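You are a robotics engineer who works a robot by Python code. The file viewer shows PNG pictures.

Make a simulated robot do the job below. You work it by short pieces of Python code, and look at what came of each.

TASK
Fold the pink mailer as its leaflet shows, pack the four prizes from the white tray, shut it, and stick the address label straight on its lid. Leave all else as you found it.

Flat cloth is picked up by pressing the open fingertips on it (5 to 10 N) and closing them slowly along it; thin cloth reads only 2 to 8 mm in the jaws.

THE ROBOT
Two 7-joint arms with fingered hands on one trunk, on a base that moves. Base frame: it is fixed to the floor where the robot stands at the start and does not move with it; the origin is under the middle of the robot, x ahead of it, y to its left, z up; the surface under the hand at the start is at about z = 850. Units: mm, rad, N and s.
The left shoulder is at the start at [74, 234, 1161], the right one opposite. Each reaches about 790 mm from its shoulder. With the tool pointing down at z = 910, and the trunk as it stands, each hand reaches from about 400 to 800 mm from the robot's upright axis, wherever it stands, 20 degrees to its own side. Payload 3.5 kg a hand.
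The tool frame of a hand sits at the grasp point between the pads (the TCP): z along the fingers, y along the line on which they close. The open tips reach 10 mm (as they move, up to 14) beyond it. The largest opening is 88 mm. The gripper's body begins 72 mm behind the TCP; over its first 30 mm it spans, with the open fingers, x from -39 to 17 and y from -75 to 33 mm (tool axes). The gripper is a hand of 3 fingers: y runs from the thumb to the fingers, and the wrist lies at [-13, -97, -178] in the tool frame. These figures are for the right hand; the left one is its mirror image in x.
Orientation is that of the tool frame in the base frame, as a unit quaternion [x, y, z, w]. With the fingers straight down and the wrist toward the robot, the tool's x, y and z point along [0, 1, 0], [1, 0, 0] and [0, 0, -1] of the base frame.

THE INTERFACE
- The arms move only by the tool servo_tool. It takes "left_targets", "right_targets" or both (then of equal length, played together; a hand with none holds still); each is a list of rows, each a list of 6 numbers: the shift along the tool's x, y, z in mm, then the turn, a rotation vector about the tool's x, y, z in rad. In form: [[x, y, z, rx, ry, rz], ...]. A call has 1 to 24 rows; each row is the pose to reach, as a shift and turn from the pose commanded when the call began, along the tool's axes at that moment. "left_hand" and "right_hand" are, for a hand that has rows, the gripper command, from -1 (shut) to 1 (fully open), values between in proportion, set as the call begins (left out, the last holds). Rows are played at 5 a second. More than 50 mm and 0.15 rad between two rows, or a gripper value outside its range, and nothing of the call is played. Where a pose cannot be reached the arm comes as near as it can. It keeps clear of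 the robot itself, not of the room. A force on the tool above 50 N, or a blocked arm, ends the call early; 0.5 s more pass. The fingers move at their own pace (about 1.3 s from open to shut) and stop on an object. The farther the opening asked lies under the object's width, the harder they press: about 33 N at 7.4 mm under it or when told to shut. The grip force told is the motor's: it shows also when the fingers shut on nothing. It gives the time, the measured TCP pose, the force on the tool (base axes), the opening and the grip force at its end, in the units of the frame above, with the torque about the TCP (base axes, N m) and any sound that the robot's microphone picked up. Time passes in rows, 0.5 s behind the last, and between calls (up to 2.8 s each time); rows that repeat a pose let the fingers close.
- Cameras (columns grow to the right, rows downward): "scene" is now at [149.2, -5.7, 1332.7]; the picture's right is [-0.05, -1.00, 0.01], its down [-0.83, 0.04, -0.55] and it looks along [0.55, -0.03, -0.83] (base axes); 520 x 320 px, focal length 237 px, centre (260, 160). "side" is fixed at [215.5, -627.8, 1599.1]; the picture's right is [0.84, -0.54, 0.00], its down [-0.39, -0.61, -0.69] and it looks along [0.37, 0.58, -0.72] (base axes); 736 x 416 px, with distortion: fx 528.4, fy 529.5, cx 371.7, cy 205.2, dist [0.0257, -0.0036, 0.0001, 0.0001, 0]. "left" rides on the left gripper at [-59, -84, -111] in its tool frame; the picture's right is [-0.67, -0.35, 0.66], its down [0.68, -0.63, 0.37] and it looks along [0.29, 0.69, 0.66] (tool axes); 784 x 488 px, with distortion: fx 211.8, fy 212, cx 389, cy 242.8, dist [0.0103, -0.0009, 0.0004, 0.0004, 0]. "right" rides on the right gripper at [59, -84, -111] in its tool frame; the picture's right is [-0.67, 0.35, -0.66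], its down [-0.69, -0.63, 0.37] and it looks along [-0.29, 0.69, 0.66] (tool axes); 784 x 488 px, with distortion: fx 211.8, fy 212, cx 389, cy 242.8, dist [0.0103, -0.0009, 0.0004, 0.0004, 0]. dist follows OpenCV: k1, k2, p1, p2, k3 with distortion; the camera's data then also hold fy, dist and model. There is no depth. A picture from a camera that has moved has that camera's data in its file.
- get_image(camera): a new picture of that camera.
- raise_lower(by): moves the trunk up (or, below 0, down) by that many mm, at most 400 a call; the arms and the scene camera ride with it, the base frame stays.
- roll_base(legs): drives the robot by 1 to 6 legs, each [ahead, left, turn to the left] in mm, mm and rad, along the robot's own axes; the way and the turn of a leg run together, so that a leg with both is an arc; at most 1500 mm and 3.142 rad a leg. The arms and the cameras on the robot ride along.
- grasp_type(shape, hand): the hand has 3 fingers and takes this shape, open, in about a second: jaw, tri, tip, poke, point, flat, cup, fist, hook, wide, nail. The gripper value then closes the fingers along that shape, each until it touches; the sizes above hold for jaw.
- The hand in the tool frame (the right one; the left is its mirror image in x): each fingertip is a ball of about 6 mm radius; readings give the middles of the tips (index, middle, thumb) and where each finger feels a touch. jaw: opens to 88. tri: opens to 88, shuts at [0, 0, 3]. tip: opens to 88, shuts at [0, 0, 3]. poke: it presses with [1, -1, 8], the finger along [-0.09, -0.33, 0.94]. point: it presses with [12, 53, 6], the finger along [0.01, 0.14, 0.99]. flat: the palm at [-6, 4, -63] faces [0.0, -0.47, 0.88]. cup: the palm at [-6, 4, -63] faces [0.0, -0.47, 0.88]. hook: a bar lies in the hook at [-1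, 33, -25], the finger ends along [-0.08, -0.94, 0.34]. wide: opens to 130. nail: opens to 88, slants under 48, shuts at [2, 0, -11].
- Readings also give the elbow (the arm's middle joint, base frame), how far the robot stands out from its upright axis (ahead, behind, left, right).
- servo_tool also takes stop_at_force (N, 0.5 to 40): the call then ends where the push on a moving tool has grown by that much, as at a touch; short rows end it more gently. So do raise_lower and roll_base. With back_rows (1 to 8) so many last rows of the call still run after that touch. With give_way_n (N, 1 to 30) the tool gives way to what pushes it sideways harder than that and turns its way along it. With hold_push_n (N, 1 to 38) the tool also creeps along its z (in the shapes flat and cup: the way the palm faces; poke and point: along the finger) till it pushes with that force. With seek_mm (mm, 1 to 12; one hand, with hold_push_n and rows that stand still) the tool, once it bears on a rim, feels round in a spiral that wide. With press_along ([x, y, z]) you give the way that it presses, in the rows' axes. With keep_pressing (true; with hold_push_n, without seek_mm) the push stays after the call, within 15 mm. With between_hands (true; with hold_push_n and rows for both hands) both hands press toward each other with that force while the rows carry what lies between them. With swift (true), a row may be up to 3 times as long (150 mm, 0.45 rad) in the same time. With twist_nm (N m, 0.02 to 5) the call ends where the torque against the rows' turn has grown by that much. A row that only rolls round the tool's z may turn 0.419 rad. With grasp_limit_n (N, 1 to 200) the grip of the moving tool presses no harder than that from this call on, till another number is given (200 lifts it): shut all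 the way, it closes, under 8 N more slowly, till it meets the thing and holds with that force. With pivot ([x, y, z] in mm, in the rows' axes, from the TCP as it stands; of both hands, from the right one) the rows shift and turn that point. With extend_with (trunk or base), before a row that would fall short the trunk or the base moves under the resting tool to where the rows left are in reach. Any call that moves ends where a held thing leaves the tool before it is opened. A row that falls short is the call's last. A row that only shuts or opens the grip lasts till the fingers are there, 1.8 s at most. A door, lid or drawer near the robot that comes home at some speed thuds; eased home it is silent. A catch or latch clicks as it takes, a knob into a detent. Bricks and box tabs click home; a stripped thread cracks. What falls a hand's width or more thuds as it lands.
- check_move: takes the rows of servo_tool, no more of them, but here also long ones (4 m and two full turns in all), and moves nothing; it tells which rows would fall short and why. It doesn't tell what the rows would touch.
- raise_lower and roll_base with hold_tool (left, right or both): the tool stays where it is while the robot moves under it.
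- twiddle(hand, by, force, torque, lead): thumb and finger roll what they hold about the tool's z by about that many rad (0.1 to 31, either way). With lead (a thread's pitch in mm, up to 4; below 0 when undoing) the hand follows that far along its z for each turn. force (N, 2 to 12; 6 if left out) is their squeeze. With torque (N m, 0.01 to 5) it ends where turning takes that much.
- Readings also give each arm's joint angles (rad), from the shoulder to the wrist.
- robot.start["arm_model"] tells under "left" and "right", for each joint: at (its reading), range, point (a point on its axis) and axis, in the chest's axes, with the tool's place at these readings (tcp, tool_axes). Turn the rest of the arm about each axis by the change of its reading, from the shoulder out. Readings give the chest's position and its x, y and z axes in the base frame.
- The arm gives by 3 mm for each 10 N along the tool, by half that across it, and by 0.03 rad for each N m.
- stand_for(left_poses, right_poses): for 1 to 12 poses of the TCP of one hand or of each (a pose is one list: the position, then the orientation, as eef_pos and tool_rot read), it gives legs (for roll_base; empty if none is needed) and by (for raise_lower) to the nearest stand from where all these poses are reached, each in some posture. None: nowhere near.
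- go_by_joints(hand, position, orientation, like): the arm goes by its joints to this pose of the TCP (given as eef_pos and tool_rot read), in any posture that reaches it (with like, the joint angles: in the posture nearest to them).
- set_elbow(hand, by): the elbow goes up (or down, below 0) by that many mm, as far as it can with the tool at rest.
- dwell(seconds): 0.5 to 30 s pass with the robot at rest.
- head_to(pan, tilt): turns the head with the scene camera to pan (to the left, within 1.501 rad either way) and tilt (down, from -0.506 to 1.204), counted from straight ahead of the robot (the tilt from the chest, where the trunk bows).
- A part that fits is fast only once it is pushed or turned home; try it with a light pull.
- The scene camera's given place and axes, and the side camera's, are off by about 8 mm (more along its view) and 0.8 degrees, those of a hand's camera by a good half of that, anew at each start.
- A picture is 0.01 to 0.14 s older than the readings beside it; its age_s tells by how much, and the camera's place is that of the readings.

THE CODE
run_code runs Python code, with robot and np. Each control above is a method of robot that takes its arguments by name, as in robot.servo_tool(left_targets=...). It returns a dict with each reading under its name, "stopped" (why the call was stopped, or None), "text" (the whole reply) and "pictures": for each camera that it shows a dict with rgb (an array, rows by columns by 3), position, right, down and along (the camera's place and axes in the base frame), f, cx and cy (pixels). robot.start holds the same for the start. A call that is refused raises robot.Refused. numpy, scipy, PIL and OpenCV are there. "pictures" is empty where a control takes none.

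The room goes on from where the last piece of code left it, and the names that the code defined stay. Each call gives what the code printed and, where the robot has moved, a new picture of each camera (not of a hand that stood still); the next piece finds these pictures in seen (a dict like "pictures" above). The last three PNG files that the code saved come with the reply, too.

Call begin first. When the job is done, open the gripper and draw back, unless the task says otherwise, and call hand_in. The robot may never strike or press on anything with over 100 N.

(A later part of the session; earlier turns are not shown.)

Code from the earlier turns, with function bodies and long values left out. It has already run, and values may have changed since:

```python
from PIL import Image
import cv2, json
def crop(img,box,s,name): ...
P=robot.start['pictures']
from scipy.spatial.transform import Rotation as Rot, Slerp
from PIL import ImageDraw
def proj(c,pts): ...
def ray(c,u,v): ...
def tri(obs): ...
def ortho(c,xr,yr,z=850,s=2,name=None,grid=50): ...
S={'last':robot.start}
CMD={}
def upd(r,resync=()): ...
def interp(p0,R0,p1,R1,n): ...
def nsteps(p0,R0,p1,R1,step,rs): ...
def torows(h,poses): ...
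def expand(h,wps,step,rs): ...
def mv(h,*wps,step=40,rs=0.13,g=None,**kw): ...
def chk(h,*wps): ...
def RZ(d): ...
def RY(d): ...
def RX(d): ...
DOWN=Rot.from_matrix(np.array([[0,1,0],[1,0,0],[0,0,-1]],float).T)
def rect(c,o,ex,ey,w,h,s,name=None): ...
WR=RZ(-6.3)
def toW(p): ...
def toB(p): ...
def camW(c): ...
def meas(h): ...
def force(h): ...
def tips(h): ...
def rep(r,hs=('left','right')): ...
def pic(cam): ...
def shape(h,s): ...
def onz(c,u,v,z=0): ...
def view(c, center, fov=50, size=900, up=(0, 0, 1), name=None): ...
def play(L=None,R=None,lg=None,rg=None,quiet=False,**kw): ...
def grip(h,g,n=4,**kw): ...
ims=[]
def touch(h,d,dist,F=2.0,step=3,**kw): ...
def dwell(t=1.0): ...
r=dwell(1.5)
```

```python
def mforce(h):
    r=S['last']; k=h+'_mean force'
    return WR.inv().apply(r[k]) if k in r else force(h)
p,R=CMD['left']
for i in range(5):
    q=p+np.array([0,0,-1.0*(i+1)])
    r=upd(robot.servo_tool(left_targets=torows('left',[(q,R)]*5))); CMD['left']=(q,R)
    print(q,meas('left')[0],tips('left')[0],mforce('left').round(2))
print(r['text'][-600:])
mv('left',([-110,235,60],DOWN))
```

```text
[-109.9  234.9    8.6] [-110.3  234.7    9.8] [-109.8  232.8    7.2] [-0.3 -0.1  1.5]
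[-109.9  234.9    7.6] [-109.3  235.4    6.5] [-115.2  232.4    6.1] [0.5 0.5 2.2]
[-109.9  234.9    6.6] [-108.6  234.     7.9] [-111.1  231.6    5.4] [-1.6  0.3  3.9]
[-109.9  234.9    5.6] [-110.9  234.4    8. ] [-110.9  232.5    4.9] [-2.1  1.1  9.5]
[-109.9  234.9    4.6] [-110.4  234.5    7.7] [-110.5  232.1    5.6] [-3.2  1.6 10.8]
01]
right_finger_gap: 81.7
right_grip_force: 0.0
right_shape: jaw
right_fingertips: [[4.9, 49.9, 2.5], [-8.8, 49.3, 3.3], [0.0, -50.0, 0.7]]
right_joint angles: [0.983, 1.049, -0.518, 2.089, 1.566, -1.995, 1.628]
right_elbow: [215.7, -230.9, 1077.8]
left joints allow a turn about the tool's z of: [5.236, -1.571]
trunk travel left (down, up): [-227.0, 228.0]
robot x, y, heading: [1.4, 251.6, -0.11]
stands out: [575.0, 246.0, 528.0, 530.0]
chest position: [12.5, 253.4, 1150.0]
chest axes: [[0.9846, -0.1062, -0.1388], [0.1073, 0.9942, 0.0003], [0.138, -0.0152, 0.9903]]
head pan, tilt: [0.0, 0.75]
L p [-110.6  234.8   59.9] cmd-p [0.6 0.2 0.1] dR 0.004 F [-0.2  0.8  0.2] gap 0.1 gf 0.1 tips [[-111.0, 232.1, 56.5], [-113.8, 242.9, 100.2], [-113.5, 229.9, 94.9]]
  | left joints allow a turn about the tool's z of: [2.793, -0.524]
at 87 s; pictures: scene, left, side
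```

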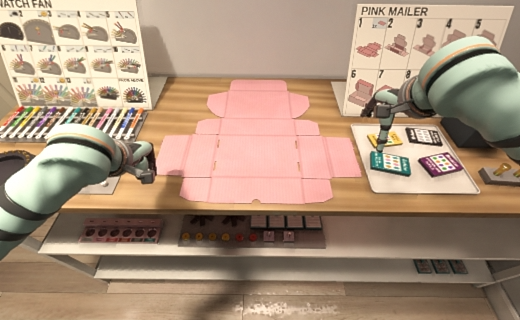

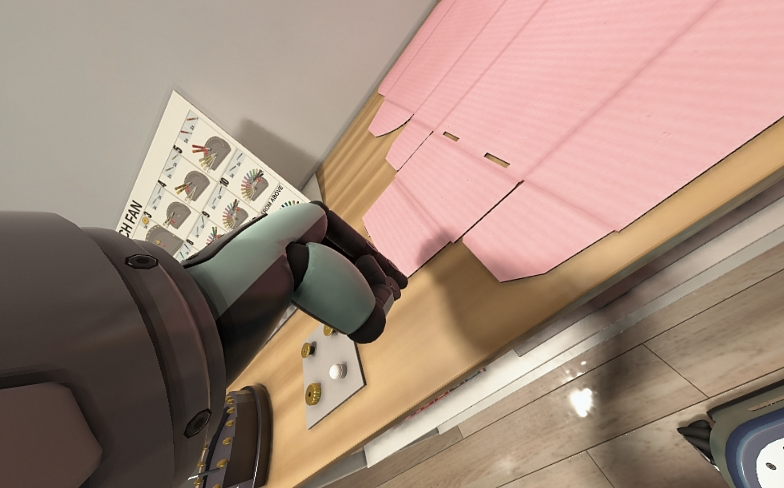

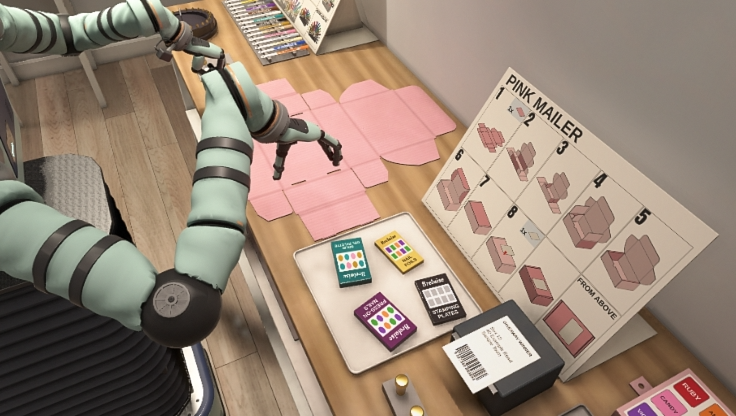

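```python
def play(L=None,R=None,lg=None,rg=None,quiet=False,**kw):
    n=max(len(L or []),len(R or []))
    D={}
    if L: D['left']=L+[L[-1]]*(n-len(L))
    if R: D['right']=R+[R[-1]]*(n-len(R))
    for i in range(0,n,24):
        a=dict(kw)
        for h in D: a[h+'_targets']=torows(h,D[h][i:i+24])
        if lg is not None: a['left_hand']=lg
        if rg is not None: a['right_hand']=rg
        r=upd(robot.servo_tool(**a))
        bad=r['stopped'] or 'hold_push_n' in kw or 'give_way_n' in kw
        for h in D: CMD[h]=D[h][i:i+24][-1]
        if r['stopped']: break
    if not quiet: rep(r,list(D))
    for h in D:
        p,Rm=meas(h); e=np.linalg.norm(CMD[h][0]-p)
        if bad or e>10: CMD[h]=(p,Rm)
        elif np.linalg.norm(force(h))<2.0:
            CMD[h]=(CMD[h][0]+0.4*(p-CMD[h][0]), CMD[h][1]*Rot.from_rotvec(0.4*(CMD[h][1].inv()*Rm).as_rotvec()))
    return r
def rep(r,hs=('left','right')):
    for h in hs:
        p,R=meas(h)
        print(h[0].upper(),'p',p,'err',p-CMD[h][0],'dR %.3f'%(CMD[h][1]*R.inv()).magnitude(),'F',mforce(h),'gap',r[h+'_finger_gap'],'gf',r[h+'_grip_force'],'tips',tips(h).round(0).astype(int).tolist())
    known=('clock','left_eef','right_eef','left_tool','right_tool','left_contact','right_contact','left_moment','right_moment','left_finger_gap','right_finger_gap','left_grip_f','right_grip_f','left_shape','right_shape','left_fingertips','right_fingertips','left_joint','right_joint','left_elbow','right_elbow','trunk travel','robot x','stands out','chest','head pan','left joints allow','right joints allow','left_mean','right_mean')
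    ex=[l for l in r['text'].split('\n') if l.strip() and not l.startswith(known)]
    if ex: print('  |',' | '.join(ex))
    elif r['stopped']: print('STOPPED:',r['stopped'])
V=[]
def snap(cam):
    c=pic(cam); c['cam']=cam; V.append(c); return c
snap('scene');snap('side');snap('right')
for p,R in (([-20,180,130],DOWN),([60,130,120],RY(20)*DOWN),([160,150,130],DOWN),([0,200,200],RZ(-40)*RY(15)*DOWN),([-20,250,150],RZ(20)*DOWN)):
    mv('left',(p,R)); c=snap('left')
mv('left',([-60,300,160],DOWN))
for p,R in (([-20,-180,130],DOWN),([60,-130,120],RY(20)*DOWN),([160,-130,130],DOWN),([0,-170,200],RZ(40)*RY(15)*DOWN),([-60,-230,160],RZ(-15)*DOWN)):
    mv('right',(p,R)); c=snap('right')
ortho(V[4],(-170,380),(-290,290),z=1.5,s=2.5,name='a.png')
ortho(V[9],(-170,380),(-290,290),z=1.5,s=2.5,name='b.png')
```

```text
L p [-17.3 179.8 130.5] err [ 2.7 -0.2  0.5] dR 0.006 F [ 0.8 -0.9 -0.9] gap 0.1 gf 0.1 tips [[-18, 177, 127], [-20, 188, 171], [-20, 175, 165]]
L p [ 60.  128.9 119.3] err [ 0.  -1.1 -0.7] dR 0.011 F [ 0.3 -0.3  0.5] gap 0.1 gf 0.0 tips [[58, 126, 116], [71, 137, 158], [70, 124, 153]]
L p [159.  148.  131.9] err [-1.  -2.   1.9] dR 0.008 F [-0.3 -0.1 -0.5] gap 0.1 gf 0.0 tips [[159, 145, 128], [156, 156, 172], [156, 143, 167]]
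L p [ -1.4 201.4 199.3] err [-1.4  1.4 -0.7] dR 0.009 F [0.2 0.  0.2] gap 0.1 gf 0.1 tips [[-4, 200, 196], [9, 203, 239], [0, 193, 234]]
L p [-21.1 249.5 149.5] err [-1.1 -0.5 -0.5] dR 0.005 F [ 0.  -0.2  0.2] gap 0.1 gf 0.0 tips [[-21, 247, 146], [-27, 256, 190], [-22, 244, 184]]
L p [-59.3 300.1 159.6] err [ 0.7  0.1 -0.4] dR 0.007 F [ 0.7  0.2 -0.1] gap 0.1 gf 0.0 tips [[-60, 297, 156], [-63, 308, 200], [-62, 295, 195]]
R p [ -21.7 -176.3  130.3] err [-1.7  3.7  0.3] dR 0.006 F [-0.9 -0.1  0.3] gap 81.7 gf 0.0 tips [[28, -172, 128], [28, -185, 127], [-72, -176, 130]]
R p [  60.1 -132.1  117.6] err [ 0.1 -2.1 -2.4] dR 0.007 F [ 0.1  0.6 -0.2] gap 81.7 gf 0.1 tips [[106, -127, 98], [105, -141, 97], [13, -132, 134]]
R p [ 159.9 -129.3  130.1] err [-0.1  0.7  0.1] dR 0.007 F [-1.1  0.7 -0.2] gap 81.7 gf 0.0 tips [[210, -124, 128], [209, -138, 127], [110, -130, 129]]
R p [  -0.2 -171.6  199.4] err [-0.2 -1.6 -0.6] dR 0.010 F [-0.2  0.8  0.3] gap 81.7 gf 0.0 tips [[33, -137, 185], [41, -148, 184], [-37, -203, 212]]
R p [ -60.6 -228.9  161.8] err [-0.6  1.1  1.8] dR 0.007 F [ 0.5 -0.   0. ] gap 81.7 gf 0.1 tips [[-11, -237, 160], [-15, -250, 158], [-109, -216, 161]]
at 107 s; pictures: scene, right, left, side, a.png, b.png
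```

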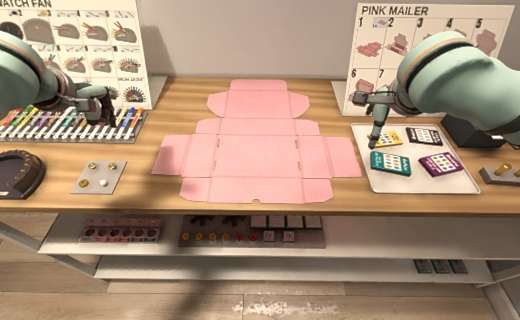

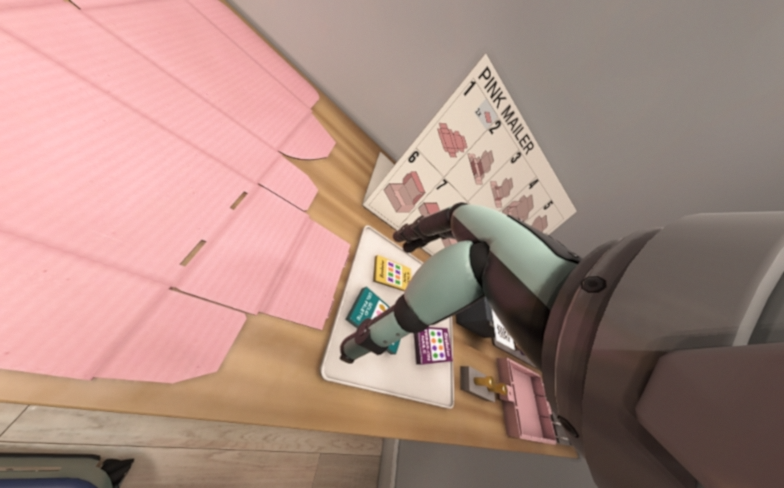

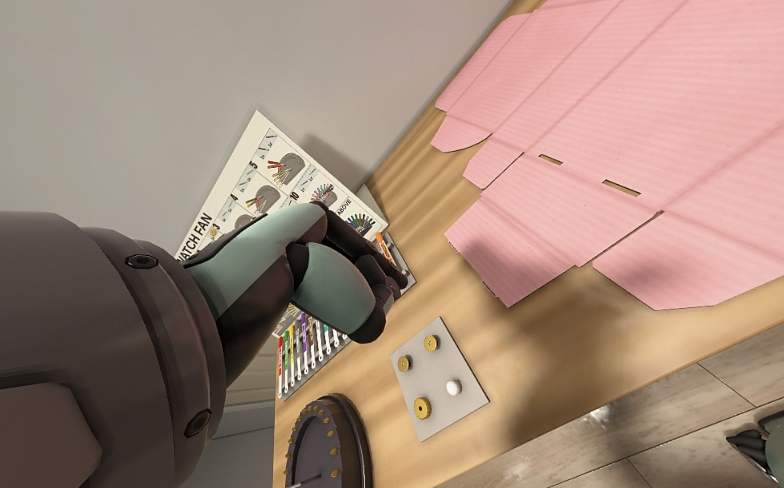

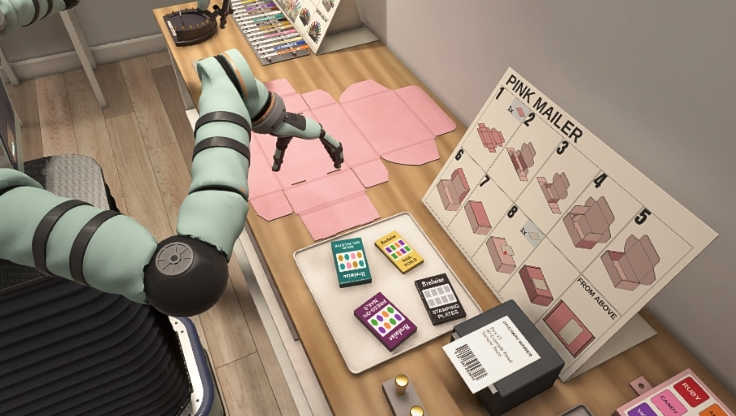

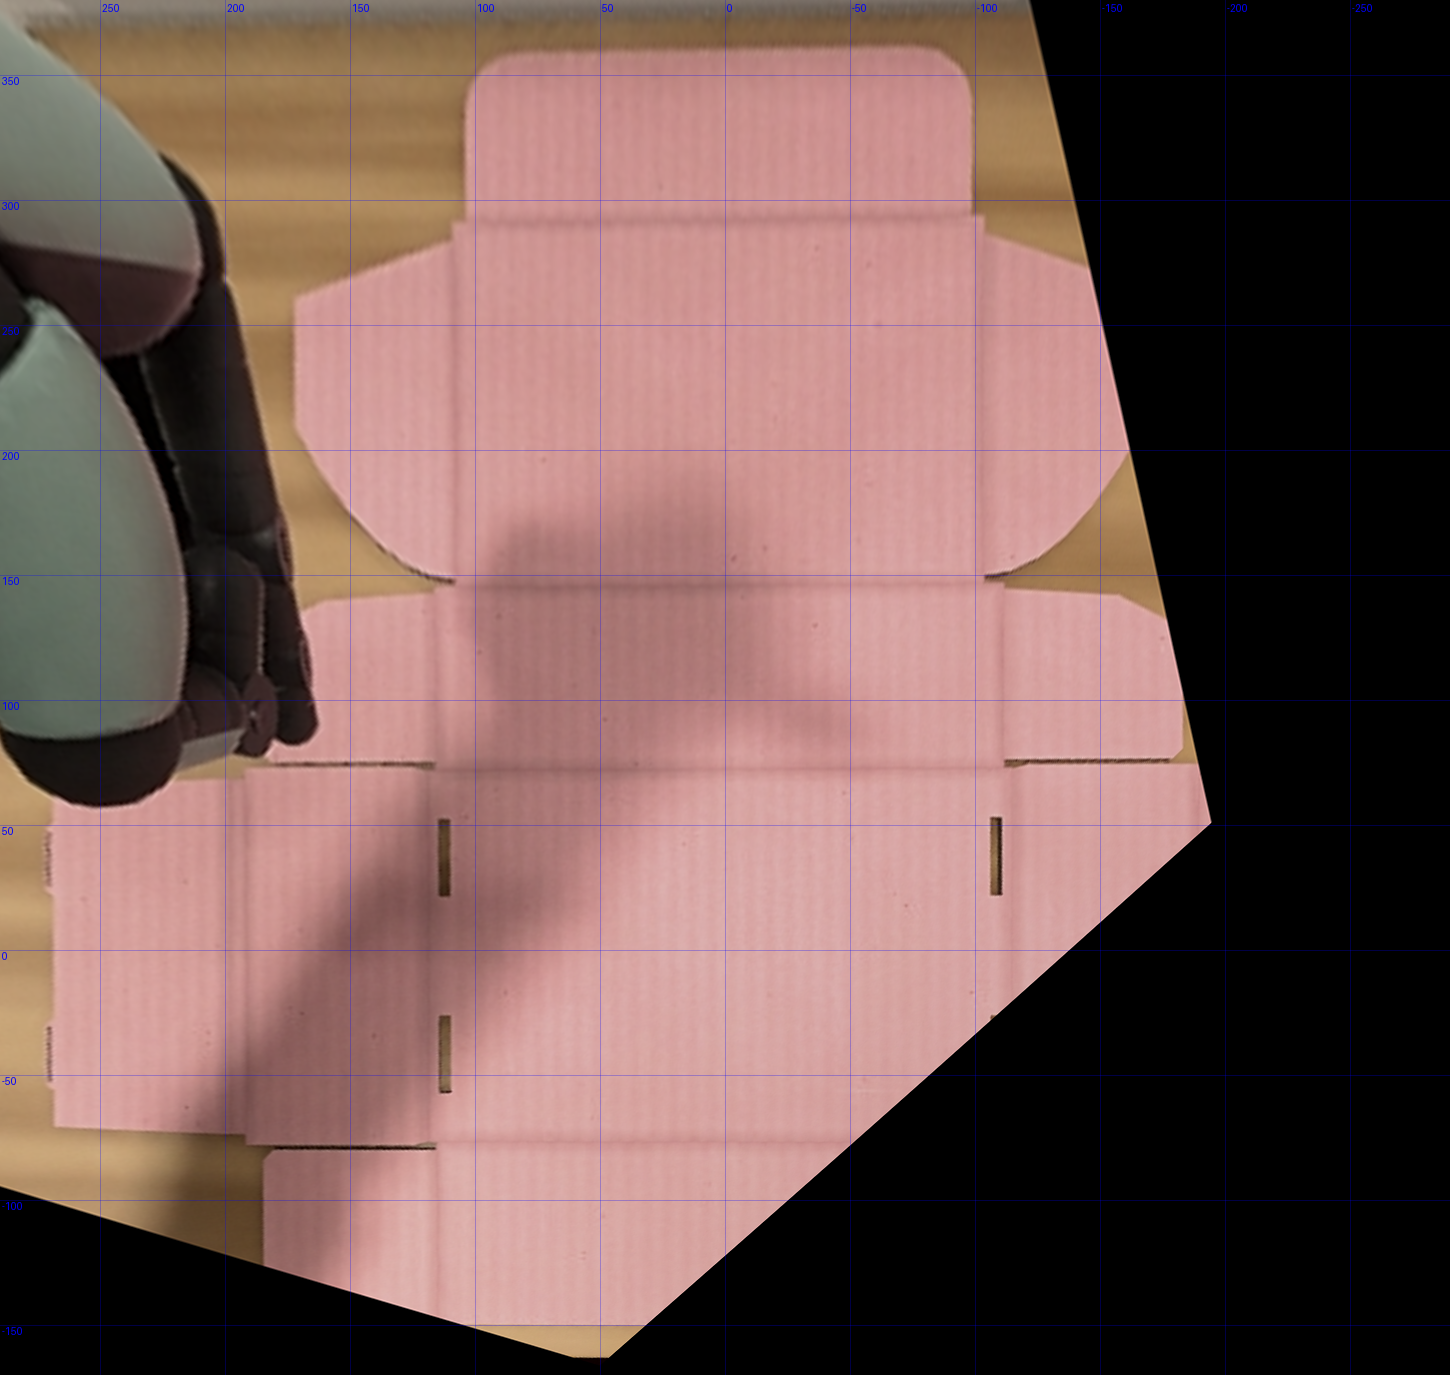

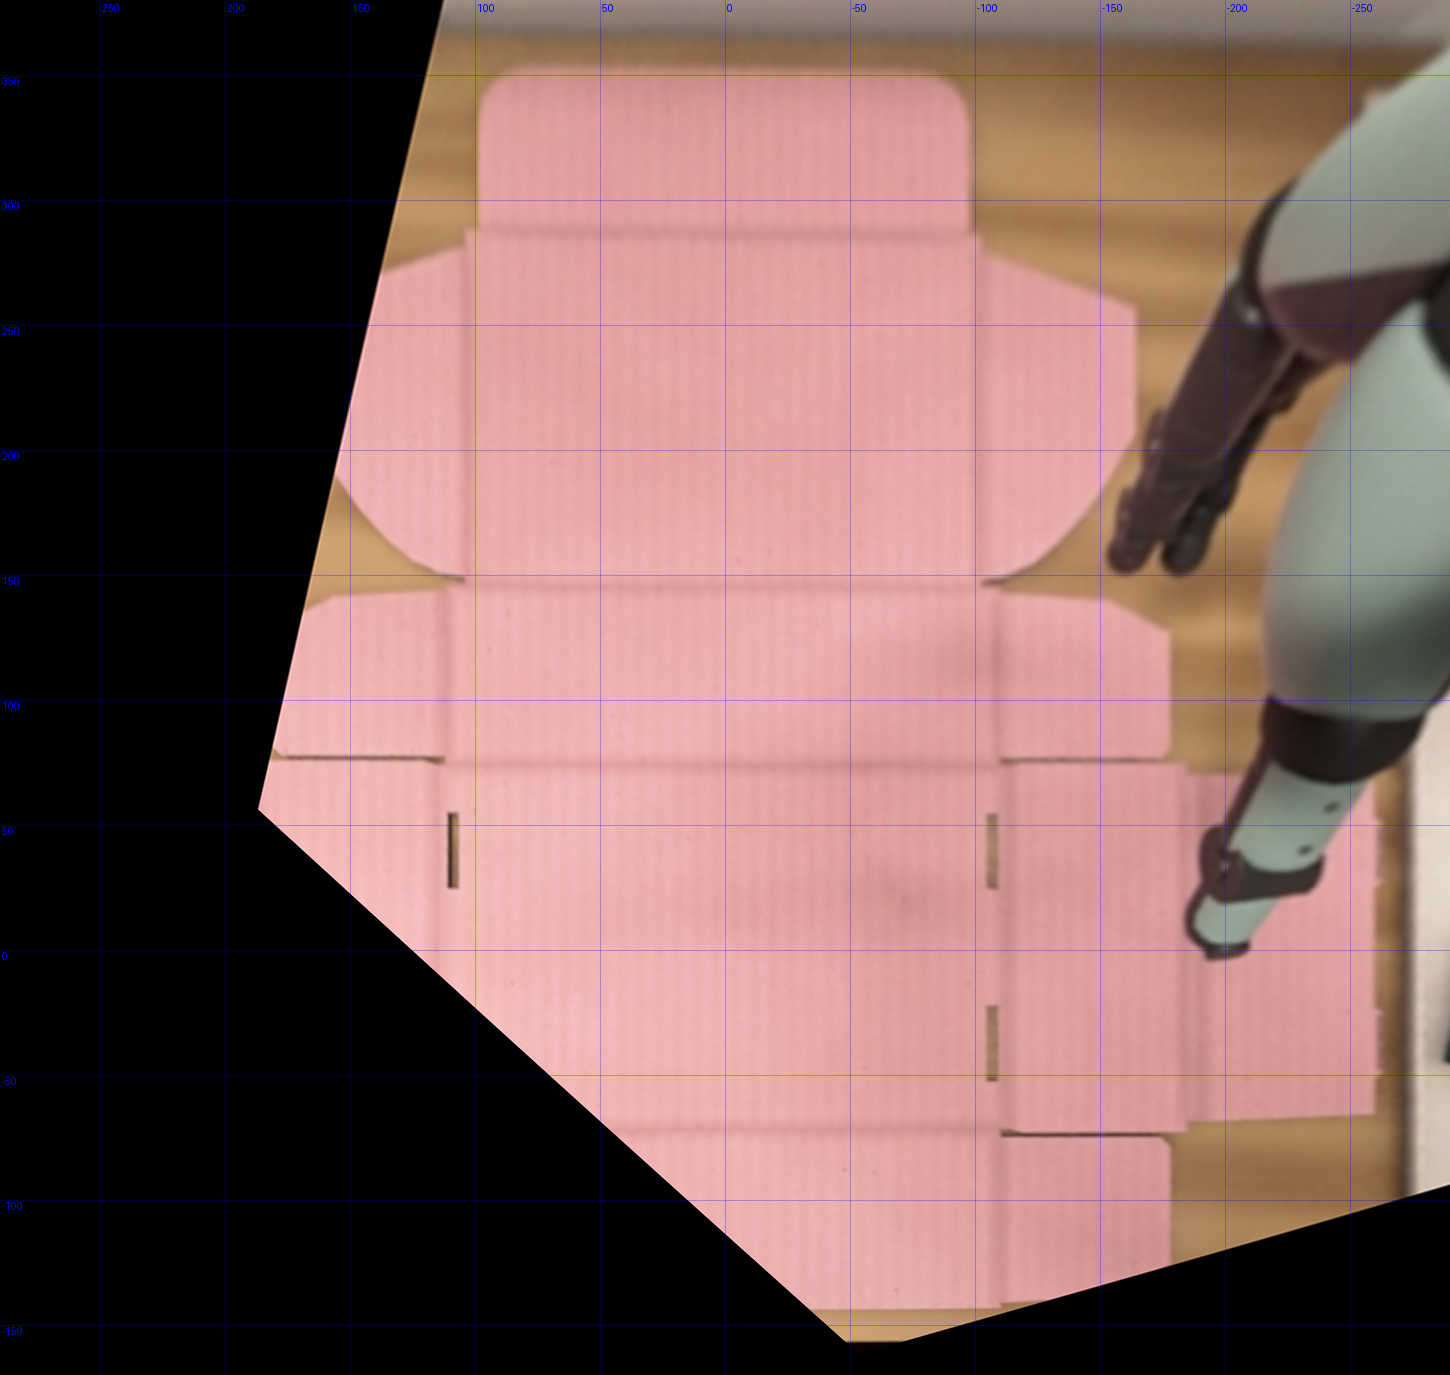

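```python
from scipy.optimize import least_squares
from scipy.ndimage import map_coordinates, gaussian_filter
segs=[((-146.5,20),(-146.5,108)),((-144,116),(-141.5,154)),((-140,160),(-131,179)),((-126,182),(-82,182)),((-71,198),(-68,262)),((-64,265),(-56,265)),((-18,265),(18,265)),((68,262),(71,198)),((82,182),(126,182)),((131,179),(140,160)),((212,169),(256,169)),((261,164),(282,109)),((294,100.5),(335,100.5)),((358,78),(358,0))]
EP=[];EN=[];EI=[]
for k,(a,b) in enumerate(segs):
    a=np.array(a,float);b=np.array(b,float);L=np.linalg.norm(b-a);t=(b-a)/L;n=np.array([-t[1],t[0]])
    for s in np.arange(1,L,5):
        for m in (1,-1):
            EP.append((a+t*s)*[1,m]);EN.append(n*[1,m]);EI.append(k)
EP=np.array(EP);EN=np.array(EN);EI=np.array(EI)
def pinkness(rgb):
    f=gaussian_filter(rgb.astype(float),(0.6,0.6,0)); return (f[...,2]-f[...,1]+0.15*(f[...,0]-f[...,1]))/(f.sum(-1)/3+5)
def corr(c,x):
    d=dict(c); M=np.stack([c['right'],c['down'],c['along']],1)
    d['position']=c['position']+M@x[:3]; M2=M@Rot.from_rotvec(x[3:6]).as_matrix()
    d['right'],d['down'],d['along']=M2.T; return d
CAL={k:np.zeros(6) for k in ('left','right','scene','side')}
def detect(c):
    pk=pinkness(c['rgb']); H,Wd=pk.shape; out=[]
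    ts=np.arange(-16,16.01,0.5)
    for i,(p,n) in enumerate(zip(EP,EN)):
        pts=np.c_[p+ts[:,None]*n,np.full(len(ts),1.5)]
        if ((pts-c['position'])@c['along']).min()<20: continue
        uv=proj(c,pts)
        if uv.min()<2 or uv[:,0].max()>Wd-3 or uv[:,1].max()>H-3: continue
        v=map_coordinates(pk,[uv[:,1],uv[:,0]],order=1)
        col=np.stack([map_coordinates(c['rgb'][...,j].astype(float),[uv[:,1],uv[:,0]],order=1) for j in range(3)],-1)
        g=v[:-8]-v[8:]; j=np.argmax(g)+4
        if j<9 or j>len(ts)-10: continue
        a=v[max(0,j-12):j-6].mean(); b=v[j+6:j+12].mean()
        ci=col[max(0,j-12):j-6].mean(0); co=col[j+6:j+12].mean(0)
        if not(a>0.0 and b<-0.1 and ci[0]>1.12*ci[1] and ci[0]>110 and co[0]>1.1*co[1]): continue
        m=(a+b)/2; ks=[k for k in range(j-6,j+6) if v[k]>=m>v[k+1]]
        if len(ks)!=1: continue
        k=ks[0]; f=(v[k]-m)/(v[k]-v[k+1]); out.append((i,uv[k]*(1-f)+uv[k+1]*f))
    return out
OBS=[detect(c) for c in V]; print([(c['cam'],len(o)) for c,o in zip(V,OBS)])
def rays(c,uv):
    K=np.array([[c['f'],0,c['cx']],[0,c.get('fy',c['f']),c['cy']],[0,0,1]])
    p=cv2.undistortPoints(np.array(uv,float).reshape(-1,1,2),K,np.array(c.get('dist',np.zeros(5)),float))[:,0]
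    return np.c_[p,np.ones(len(p))]
RAYS=[rays(c,[o[1] for o in ob]) for c,ob in zip(V,OBS)]; IDX=[np.array([o[0] for o in ob]) for ob in OBS]
names=list(CAL)
def res(x,det=False):
    out=[]; bx=x[24:27]; off=x[27:27+len(segs)]; pv=x[27+len(segs):].reshape(-1,6)
    for j,(c,rr,ii) in enumerate(zip(V,RAYS,IDX)):
        k=names.index(c['cam']); d=corr(c,x[6*k:6*k+6]+pv[j])
        D=rr@np.stack([d['right'],d['down'],d['along']]); t=(1.5-d['position'][2])/D[:,2]
        q=(d['position']+D*t[:,None])[:,:2]-bx[:2]; ca,sa=np.cos(bx[2]),np.sin(bx[2]); q=q@np.array([[ca,-sa],[sa,ca]])
        e=((q-EP[ii])*EN[ii]).sum(1)-off[EI[ii]]
        out.append(e/(0.8+0.8*t/c['f']))
        if det: print(c['cam'],len(e),'rms %.2f'%np.sqrt(np.median(e**2)))
    pr=[x[:12]/np.tile([3,3,3,.006,.006,.006],2),x[12:24]/np.tile([6,6,6,.012,.012,.012],2),off/3,(pv/np.array([.7,.7,.7,.003,.003,.003])).ravel()]
    return np.concatenate(out+[3*np.concatenate(pr)])
x0=np.zeros(27+len(segs)+6*len(V)); res(x0,True)
sol=least_squares(res,x0,loss='soft_l1',x_scale='jac'); res(sol.x,True)
for k,n in enumerate(names): print(n,sol.x[6*k:6*k+3].round(1),np.degrees(sol.x[6*k+3:6*k+6]).round(2).tolist())
print('blank',sol.x[24:26],np.degrees(sol.x[26]),'off',sol.x[27:27+len(segs)])
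```

```text
[('scene', 2), ('side', 36), ('right', 106), ('left', 103), ('left', 110), ('left', 113), ('left', 170), ('left', 89), ('right', 114), ('right', 116), ('right', 110), ('right', 187), ('right', 116)]
scene 2 rms 7.03
side 36 rms 5.80
right 106 rms 0.88
left 103 rms 2.44
left 110 rms 3.33
left 113 rms 2.03
left 170 rms 4.43
left 89 rms 2.54
right 114 rms 2.35
right 116 rms 3.57
right 110 rms 3.05
right 187 rms 1.88
right 116 rms 0.66
scene 2 rms 2.53
side 36 rms 0.41
right 106 rms 0.43
left 103 rms 0.19
left 110 rms 0.28
left 113 rms 0.31
left 170 rms 0.17
left 89 rms 0.15
right 114 rms 0.21
right 116 rms 0.15
right 110 rms 0.21
right 187 rms 0.18
right 116 rms 0.19
left [1.3 1.6 0.3] [-0.1, -0.07, 0.45]
right [-4.   1.2 -6.4] [-0.15, 0.54, -0.13]
scene [-1.3 -0.8  0.4] [0.13, -0.22, -0.02]
side [1.1 0.  0.1] [0.06, 0.47, -0.16]
blank [-3.5  3.6] -0.11048589743176293 off [ 0.2  0.5 -0.1  0.5  0.5  1.3  1.3  0.4  0.3 -0.1 -0.6  1.7 -0.3 -0.2]
at 107 s; pictures: none, as the robot has not moved
```

```python
def detect(c):
    pk=pinkness(c['rgb']); H,Wd=pk.shape; out=[]
    ts=np.arange(-16,16.01,0.5)
    for i,(p,n) in enumerate(zip(EP,EN)):
        pts=np.c_[p+ts[:,None]*n,np.full(len(ts),1.5)]
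        if ((pts-c['position'])@c['along']).min()<20: continue
        uv=proj(c,pts)
        if uv.min()<2 or uv[:,0].max()>Wd-3 or uv[:,1].max()>H-3: continue
        v=map_coordinates(pk,[uv[:,1],uv[:,0]],order=1)
        col=np.stack([map_coordinates(c['rgb'][...,j].astype(float),[uv[:,1],uv[:,0]],order=1) for j in range(3)],-1)
        g=v[:-8]-v[8:]; j=np.argmax(g)+4
        if j<9 or j>len(ts)-10: continue
        a=v[max(0,j-14):j-8].mean(); b=v[j+8:j+14].mean()
        ci=col[max(0,j-12):j-6].mean(0); co=col[j+6:j+12].mean(0)
        if not(a-b>0.12 and ci[0]>1.12*ci[1] and ci[0]>110 and co[0]>1.1*co[1]): continue
        m=(a+b)/2; ks=[k for k in range(j-6,j+6) if v[k]>=m>v[k+1]]
        if len(ks)!=1: continue
        k=ks[0]; f=(v[k]-m)/(v[k]-v[k+1]); out.append((i,uv[k]*(1-f)+uv[k+1]*f))
    return out
c=camW(P['scene']);c['cam']='scene';V.append(c)
c=camW(P['side']);c['cam']='side';V.append(c)
c=camW(P['left']);c['cam']='left';V.append(c)
snap('scene')
OBS=[detect(c) for c in V]
RAYS=[rays(c,[o[1] for o in ob]) for c,ob in zip(V,OBS)]; IDX=[np.array([o[0] for o in ob]) for ob in OBS]
x0=np.zeros(27+len(segs)+6*len(V))
sol=least_squares(res,x0,loss='soft_l1',x_scale='jac'); res(sol.x,True)
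for k,n in enumerate(names): CAL[n]=sol.x[6*k:6*k+6].copy(); print(n,sol.x[6*k:6*k+3].round(1),np.degrees(sol.x[6*k+3:6*k+6]).round(2).tolist())
print('blank',sol.x[24:26],np.degrees(sol.x[26]))
def pic(cam):
    r=robot.get_image(camera=cam); return corr(camW(r['pictures'][cam]),CAL[cam])
def sc(cam): return corr(camW(seen[cam]),CAL[cam])
# wire model
PAN={}
def addp(name,parent,h0,h1,poly): PAN[name]=(parent,np.array(h0,float),np.array(h1,float),np.array(poly,float))
addp('floor',None,(0,0),(1,0),[(-74,-115),(74,-115),(74,115),(-74,115)])
addp('F','floor',(-74,-112),(-74,112),[(-74,-112),(-146.5,-112),(-146.5,-10),(-137,0),(-146.5,10),(-146.5,112),(-74,112)])
addp('B','floor',(74,112),(74,-112),[(74,-112),(146.5,-112),(146.5,112),(74,112)])
addp('lid','B',(146.5,105),(146.5,-105),[(146.5,-105),(290,-105),(290,105),(146.5,105)])
addp('tuck','lid',(290,100),(290,-100),[(290,-101),(340,-101),(352,-95),(358,-82),(358,82),(352,95),(340,101),(290,101)])
for s,m in (('L',1),('R',-1)):
    def M(l): return [(a,b*m) for a,b in l]
    def Hh(a,b,v): return ((a,v*m),(b,v*m)) if m==1 else ((b,v*m),(a,v*m))
    addp('eF'+s,'F',*Hh(-146,-74,112),M([(-76,112),(-76,178),(-80,182),(-130,182),(-141.5,156),(-144,112)]))
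    addp('eB'+s,'B',*Hh(74,146,112),M([(76,112),(76,178),(80,182),(130,182),(141.5,156),(144,112)]))
    addp('s'+s,'floor',*Hh(-74,74,115),M([(-75,115),(-75,188),(75,188),(75,115)]))
    addp('p'+s,'s'+s,*Hh(-74,74,188),M([(-71,188),(-71,195),(71,195),(71,188)]))
    addp('i'+s,'p'+s,*Hh(-74,74,195),M([(-71,195),(-68,266),(68,266),(71,195)]))
    addp('d'+s,'lid',*Hh(148,283,105),M([(148,105),(155,124),(175,146),(208,169),(259,169),(283,105)]))
BOX=dict(x=sol.x[24],y=sol.x[25],yaw=np.degrees(sol.x[26])); ANG={k:0. for k in PAN}
def Tf(name,ang=None,box=None):
    ang=ANG if ang is None else ang; box=BOX if box is None else box
    par,h0,h1,_=PAN[name]
    if par is None:
        T=np.eye(4); T[:3,:3]=(RZ(box['yaw'])*RY(box.get('pitch',0))*RX(box.get('roll',0))).as_matrix(); T[:3,3]=[box['x'],box['y'],box.get('z',0)+1.0]; return T
    a=np.r_[h1-h0,0]; a/=np.linalg.norm(a); Rm=Rot.from_rotvec(a*np.radians(ang[name])).as_matrix()
    T=np.eye(4); T[:3,:3]=Rm; T[:3,3]=np.r_[h0,0]-Rm@np.r_[h0,0]
    return Tf(par,ang,box)@T
def pt(name,u,v,w=0,ang=None,box=None): return (Tf(name,ang,box)@np.array([u,v,w,1.]))[:3]
def poly3(name,ang=None,box=None):
    q=PAN[name][3]; return (np.c_[q,np.zeros(len(q)),np.ones(len(q))]@Tf(name,ang,box).T)[:,:3]
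def overlay(c,name=None,s=2,only=None,extra=(),ang=None,box=None):
    im=Image.fromarray(c['rgb']); im=im.resize((int(im.width*s),int(im.height*s)),Image.BICUBIC); d=ImageDraw.Draw(im,'RGBA')
    for k in (PAN if only is None else only):
        q=poly3(k,ang,box); q=np.vstack([q,q[:1]])
        for a,b in zip(q[:-1],q[1:]):
            pts=a+(b-a)*np.linspace(0,1,8)[:,None]
            if ((pts-c['position'])@c['along']).min()<10: continue
            d.line([tuple(x) for x in (proj(c,pts)+0.5)*s],fill=(0,70,255,150),width=1)
    for e in extra:
        u,v=(proj(c,e)[0]+0.5)*s; d.ellipse([u-3,v-3,u+3,v+3],outline=(0,255,0,255))
    if name: im.save(name)
    return im
A=dict(ANG); A.update({k:90 for k in PAN}); print({k:poly3(k,A).mean(0).round().tolist() for k in PAN})
overlay(pic('scene'),'a.png',s=3)
ortho(pic('scene'),(-200,400),(-650,600),z=0,s=1.3,name='b.png')
```

```text
scene 232 rms 0.36
side 78 rms 0.60
right 137 rms 0.43
left 157 rms 0.25
left 114 rms 0.33
left 114 rms 0.39
left 222 rms 0.21
left 110 rms 0.19
right 146 rms 0.23
right 117 rms 0.15
right 110 rms 0.24
right 233 rms 0.24
right 136 rms 0.21
scene 236 rms 0.37
side 75 rms 0.62
left 214 rms 0.36
scene 236 rms 0.39
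left [ 1.5  1.4 -0. ] [-0.11, -0.13, 0.43]
right [-3.8  1.3 -6.8] [-0.19, 0.6, -0.17]
scene [-8.9 -5.1  5.5] [-0.28, 0.19, -0.49]
side [-0.4  0.1 -0.8] [0.04, 0.59, -0.17]
blank [-3.5  3.2] -0.11855645094051064
{'floor': [-4.0, 3.0, 1.0], 'F': [-78.0, 3.0, 51.0], 'B': [70.0, 3.0, 37.0], 'lid': [-1.0, 3.0, 74.0], 'tuck': [-73.0, 3.0, 29.0], 'eFL': [-36.0, 115.0, 35.0], 'eBL': [29.0, 115.0, 35.0], 'sL': [-3.0, 118.0, 38.0], 'pL': [-3.0, 115.0, 74.0], 'iL': [-3.0, 111.0, 38.0], 'dL': [13.0, 108.0, 42.0], 'eFR': [-36.0, -109.0, 35.0], 'eBR': [29.0, -109.0, 35.0], 'sR': [-4.0, -112.0, 38.0], 'pR': [-4.0, -108.0, 74.0], 'iR': [-4.0, -105.0, 38.0], 'dR': [12.0, -102.0, 42.0]}
at 112 s; pictures: a.png, b.png
```

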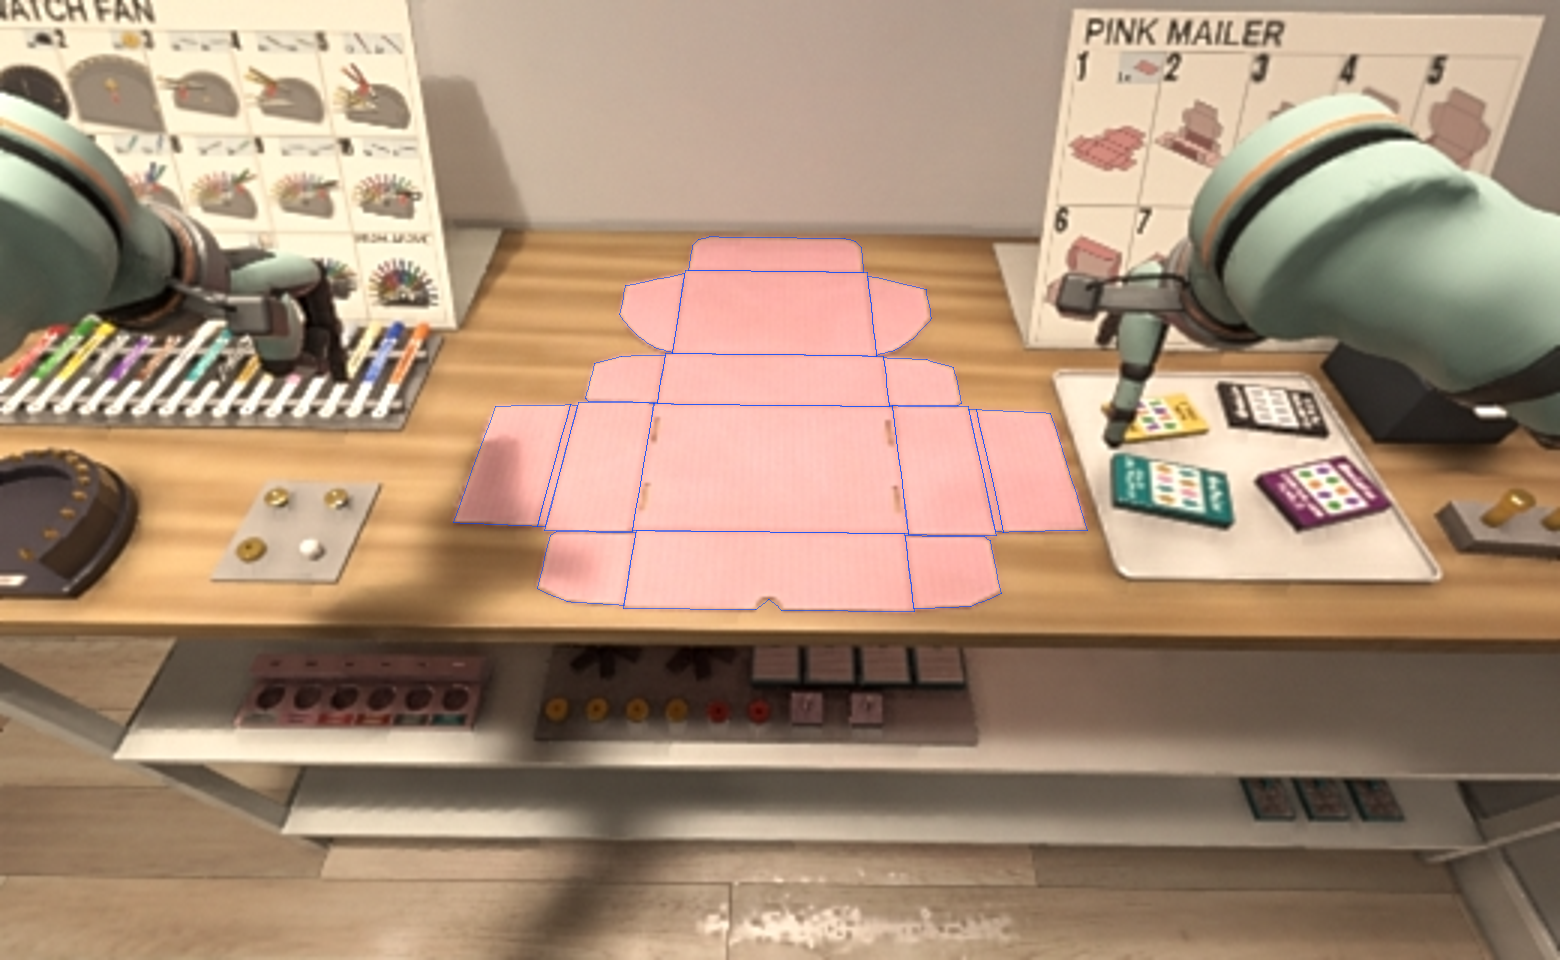

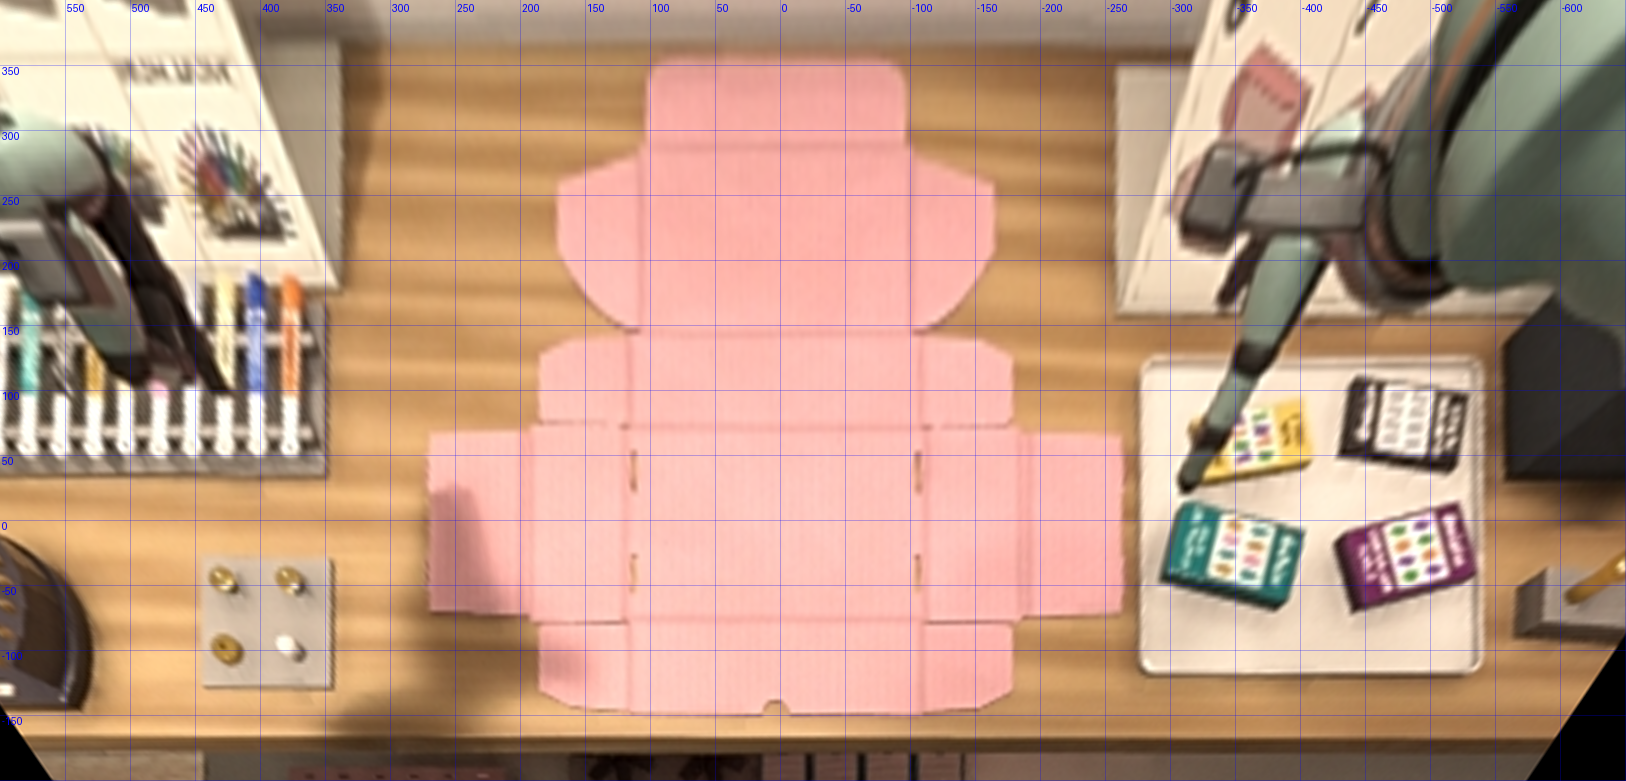

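```python
def elbows(): print('elbows',toW(S['last']['left_elbow']),toW(S['last']['right_elbow']),'jL',S['last']['left_joint angles'],'jR',S['last']['right_joint angles'])
def shape(h,s,quiet=False):
    r=upd(robot.grasp_type(shape=s,hand=h))
    if not quiet: rep(r,[h])
    return r
def still(h,n=4,**kw):
    ps=[CMD[h]]*n
    return play(L=ps,**kw) if h=='left' else play(R=ps,**kw)
def press(h,F=8,maxd=30,d=(0,0,-1),step=3):
    d=np.array(d,float); r=touch(h,d,maxd,F=2,step=step,quiet=True)
    if not r['stopped']: print('no touch'); rep(r,[h]); return r
    for i in range(6):
        r=still(h,3,quiet=True); f=-mforce(h)@d
        if f>F*0.75: break
        p,R=CMD[h]; q=p+d*min(3,max(0.7,(F-f)/3.5))
        upd(robot.servo_tool(**{h+'_targets':torows(h,[(q,R)]*2)})); CMD[h]=(q,R)
    rep(r,[h]); return r
shape('left','jaw')
RL=RZ(-75)*DOWN
mv('left',([20,45,120],RL),([20,45,25],RL))
press('left',9)
shape('right','nail')
mv('right',([-130,-50,60],DOWN),g=0.0)
grip('right',0.0,6)
elbows()
```

```text
L p [-59.6 299.  158.9] err [ 0.1 -1.1 -0.9] dR 0.007 F [-0.1 -0.2 -0.1] gap 80.4 gf 0.1 tips [[-15, 296, 155], [-13, 309, 156], [-106, 298, 156]]
L p [21.7 46.4 23.3] err [ 1.7  1.4 -1.7] dR 0.005 F [-1.  -0.5 -0.3] gap 86.4 gf 0.0 tips [[30, -2, 21], [45, 1, 19], [9, 94, 23]]
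L p [19.3 45.4 11.6] err [-1.6  0.6  4.1] dR 0.015 F [1.3 0.  7.3] gap 86.4 gf 0.0 tips [[27, -3, 10], [41, 0, 8], [6, 93, 10]]
  | left_touch: [-, [7.6, 53.3, 9.8], -]
R p [ -61.5 -229.6  160.8] err [-1.2 -0.1  0.1] dR 0.003 F [-0.3  1.2 -0.1] gap 78.7 gf 0.0 tips [[-15, -243, 159], [-65, -236, 197], [-110, -216, 160]]
  | left_touch: [-, [6.3, 52.8, 9.1], -]
R p [-131.1  -48.7   63. ] err [-1.1  1.3  3. ] dR 0.002 F [ 0.1  0.1 -0.6] gap 43.1 gf 0.1 tips [[-103, -49, 74], [-134, -57, 104], [-159, -48, 74]]
  | left_touch: [-, [8.0, 52.9, 9.4], -]
R p [-129.4  -48.2   63.1] err [1.1 1.3 1.9] dR 0.001 F [ 0.1  0.1 -0.1] gap 43.1 gf 0.0 tips [[-101, -49, 74], [-132, -56, 104], [-158, -47, 75]]
  | left_touch: [-, [8.2, 53.5, 9.6], -]
elbows [-251.1  276.1  146.7] [-236.4 -342.4  202.4] jL [1.058, 0.389, -0.49, 1.134, 1.644, -1.552, -0.311] jR [1.215, 0.623, -1.107, 2.119, 1.381, -2.194, 2.302]
at 131 s; pictures: scene, right, left, side
```

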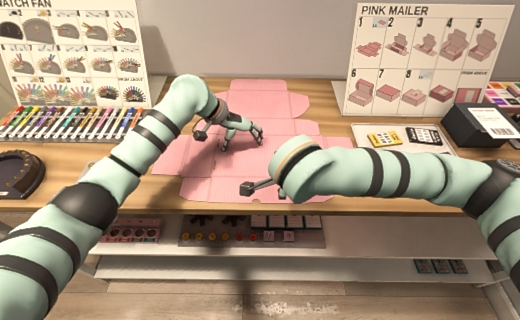

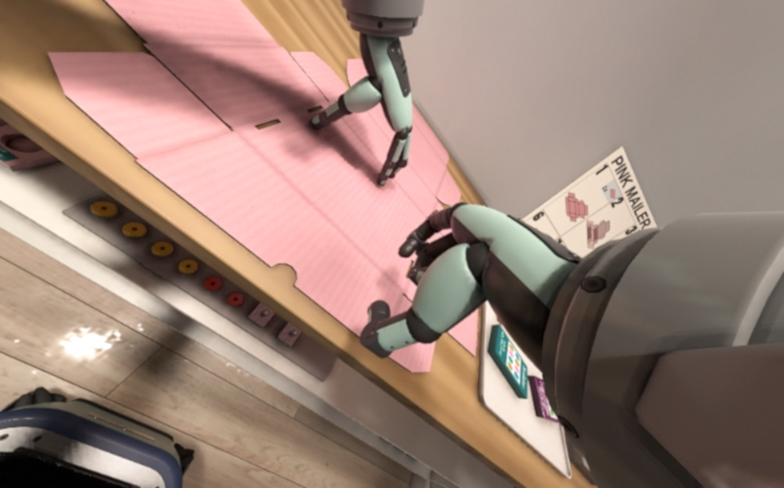

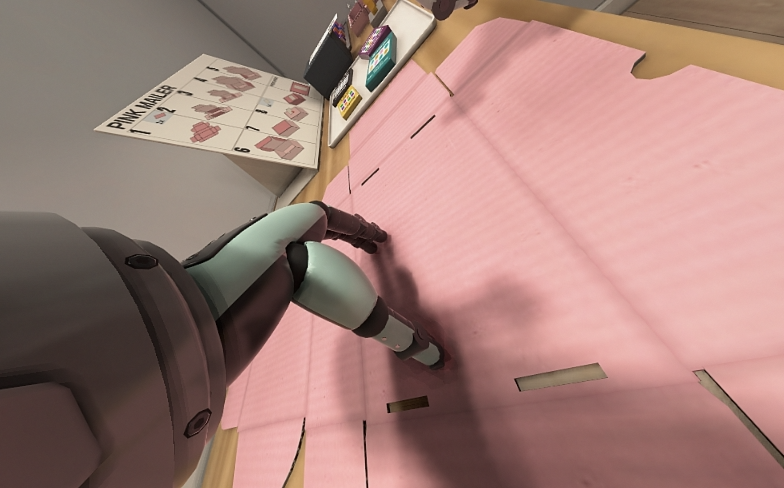

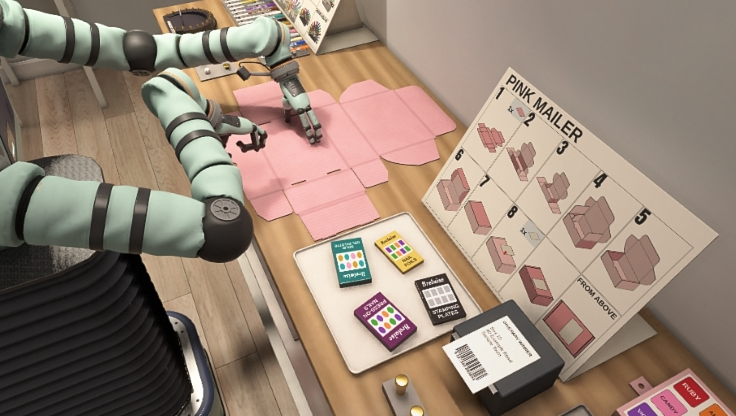

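```python
def tcp_for(R,tool_pt,target): return np.array(target,float)-R.apply(np.array(tool_pt,float))
print(S['last']['right_fingertips'])
TH=np.array([0.5,-28.5,-11.3])
RN=RY(-7)*DOWN
mv('right',(tcp_for(RN,TH,[-161,-50,22]),RN))
press('right',3,step=2)
c=pic('right'); crop(c['rgb'],(320,220,480,400),6,'a.png')
print(S['last']['text'])
```

```text
[[-0.5, 28.1, -11.0], [-8.2, -3.0, -40.6], [0.9, -28.3, -11.4]]
R p [-130.9  -49.4   14.3] err [0.5 1.1 0. ] dR 0.005 F [ 0.1 -0.2  0.2] gap 43.3 gf 0.1 tips [[-104, -50, 29], [-139, -58, 54], [-160, -48, 22]]
  | left_touch: [-, [8.7, 52.4, 10.4], -]
R p [-131.9  -49.7   -1.8] err [-0.3  0.3  0.7] dR 0.003 F [0.  0.4 2.5] gap 44.5 gf 0.1 tips [[-105, -50, 12], [-140, -58, 38], [-162, -49, 6]]
  | left_touch: [-, [6.8, 53.4, 8.4], -] | right_touch: [-, -, [-2.9, -24.5, -3.7]]
clock: 136.7
left_eef_pos: [598.3, 246.4, 862.4]
left_tool_rot: [0.997, 0.079, 0.003, 0.008]
left_contact_force: [-0.2, -0.4, 1.9]
left_mean force: [0.26, 0.37, 1.33]
left_moment: [-0.01, 0.03, 0.01]
left_finger_gap: 86.3
left_grip_force: 0.0
left_shape: jaw
left_fingertips: [[-5.0, 48.6, 2.5], [8.9, 51.2, 2.6], [0.0, -49.3, 0.5]]
left_touch: [-, [6.8, 53.4, 8.4], -]
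left_joint angles: [1.056, 0.389, -0.489, 1.136, 1.644, -1.55, -0.311]
left_elbow: [354.4, 504.6, 995.9]
right_eef_pos: [436.4, 170.1, 848.2]
right_tool_rot: [0.744, 0.666, 0.038, 0.043]
right_contact_force: [0.0, 0.8, 3.0]
right_mean force: [0.05, 0.4, 2.55]
right_moment: [-0.04, 0.04, 0.01]
right_finger_gap: 44.5
right_grip_force: 0.1
right_shape: nail
right_fingertips: [[-0.5, 28.1, -11.0], [-8.2, -3.0, -40.6], [0.2, -29.5, -10.9]]
right_touch: [-, -, [-2.9, -24.5, -3.7]]
right_joint angles: [1.072, 0.597, -1.237, 2.096, 0.986, -2.065, 2.258]
right_elbow: [276.7, -111.1, 1002.9]
right joints allow a turn about the tool's z of: [0.524, -1.396]
trunk travel left (down, up): [-226.0, 229.0]
robot x, y, heading: [1.4, 251.6, -0.11]
stands out: [635.0, 246.0, 364.0, 391.0]
chest position: [14.9, 253.0, 1149.4]
chest axes: [[0.9841, -0.1062, -0.1422], [0.1073, 0.9942, -0.0002], [0.1414, -0.0151, 0.9898]]
head pan, tilt: [0.0, 0.75]
at 137 s; pictures: scene, right, side, a.png
```

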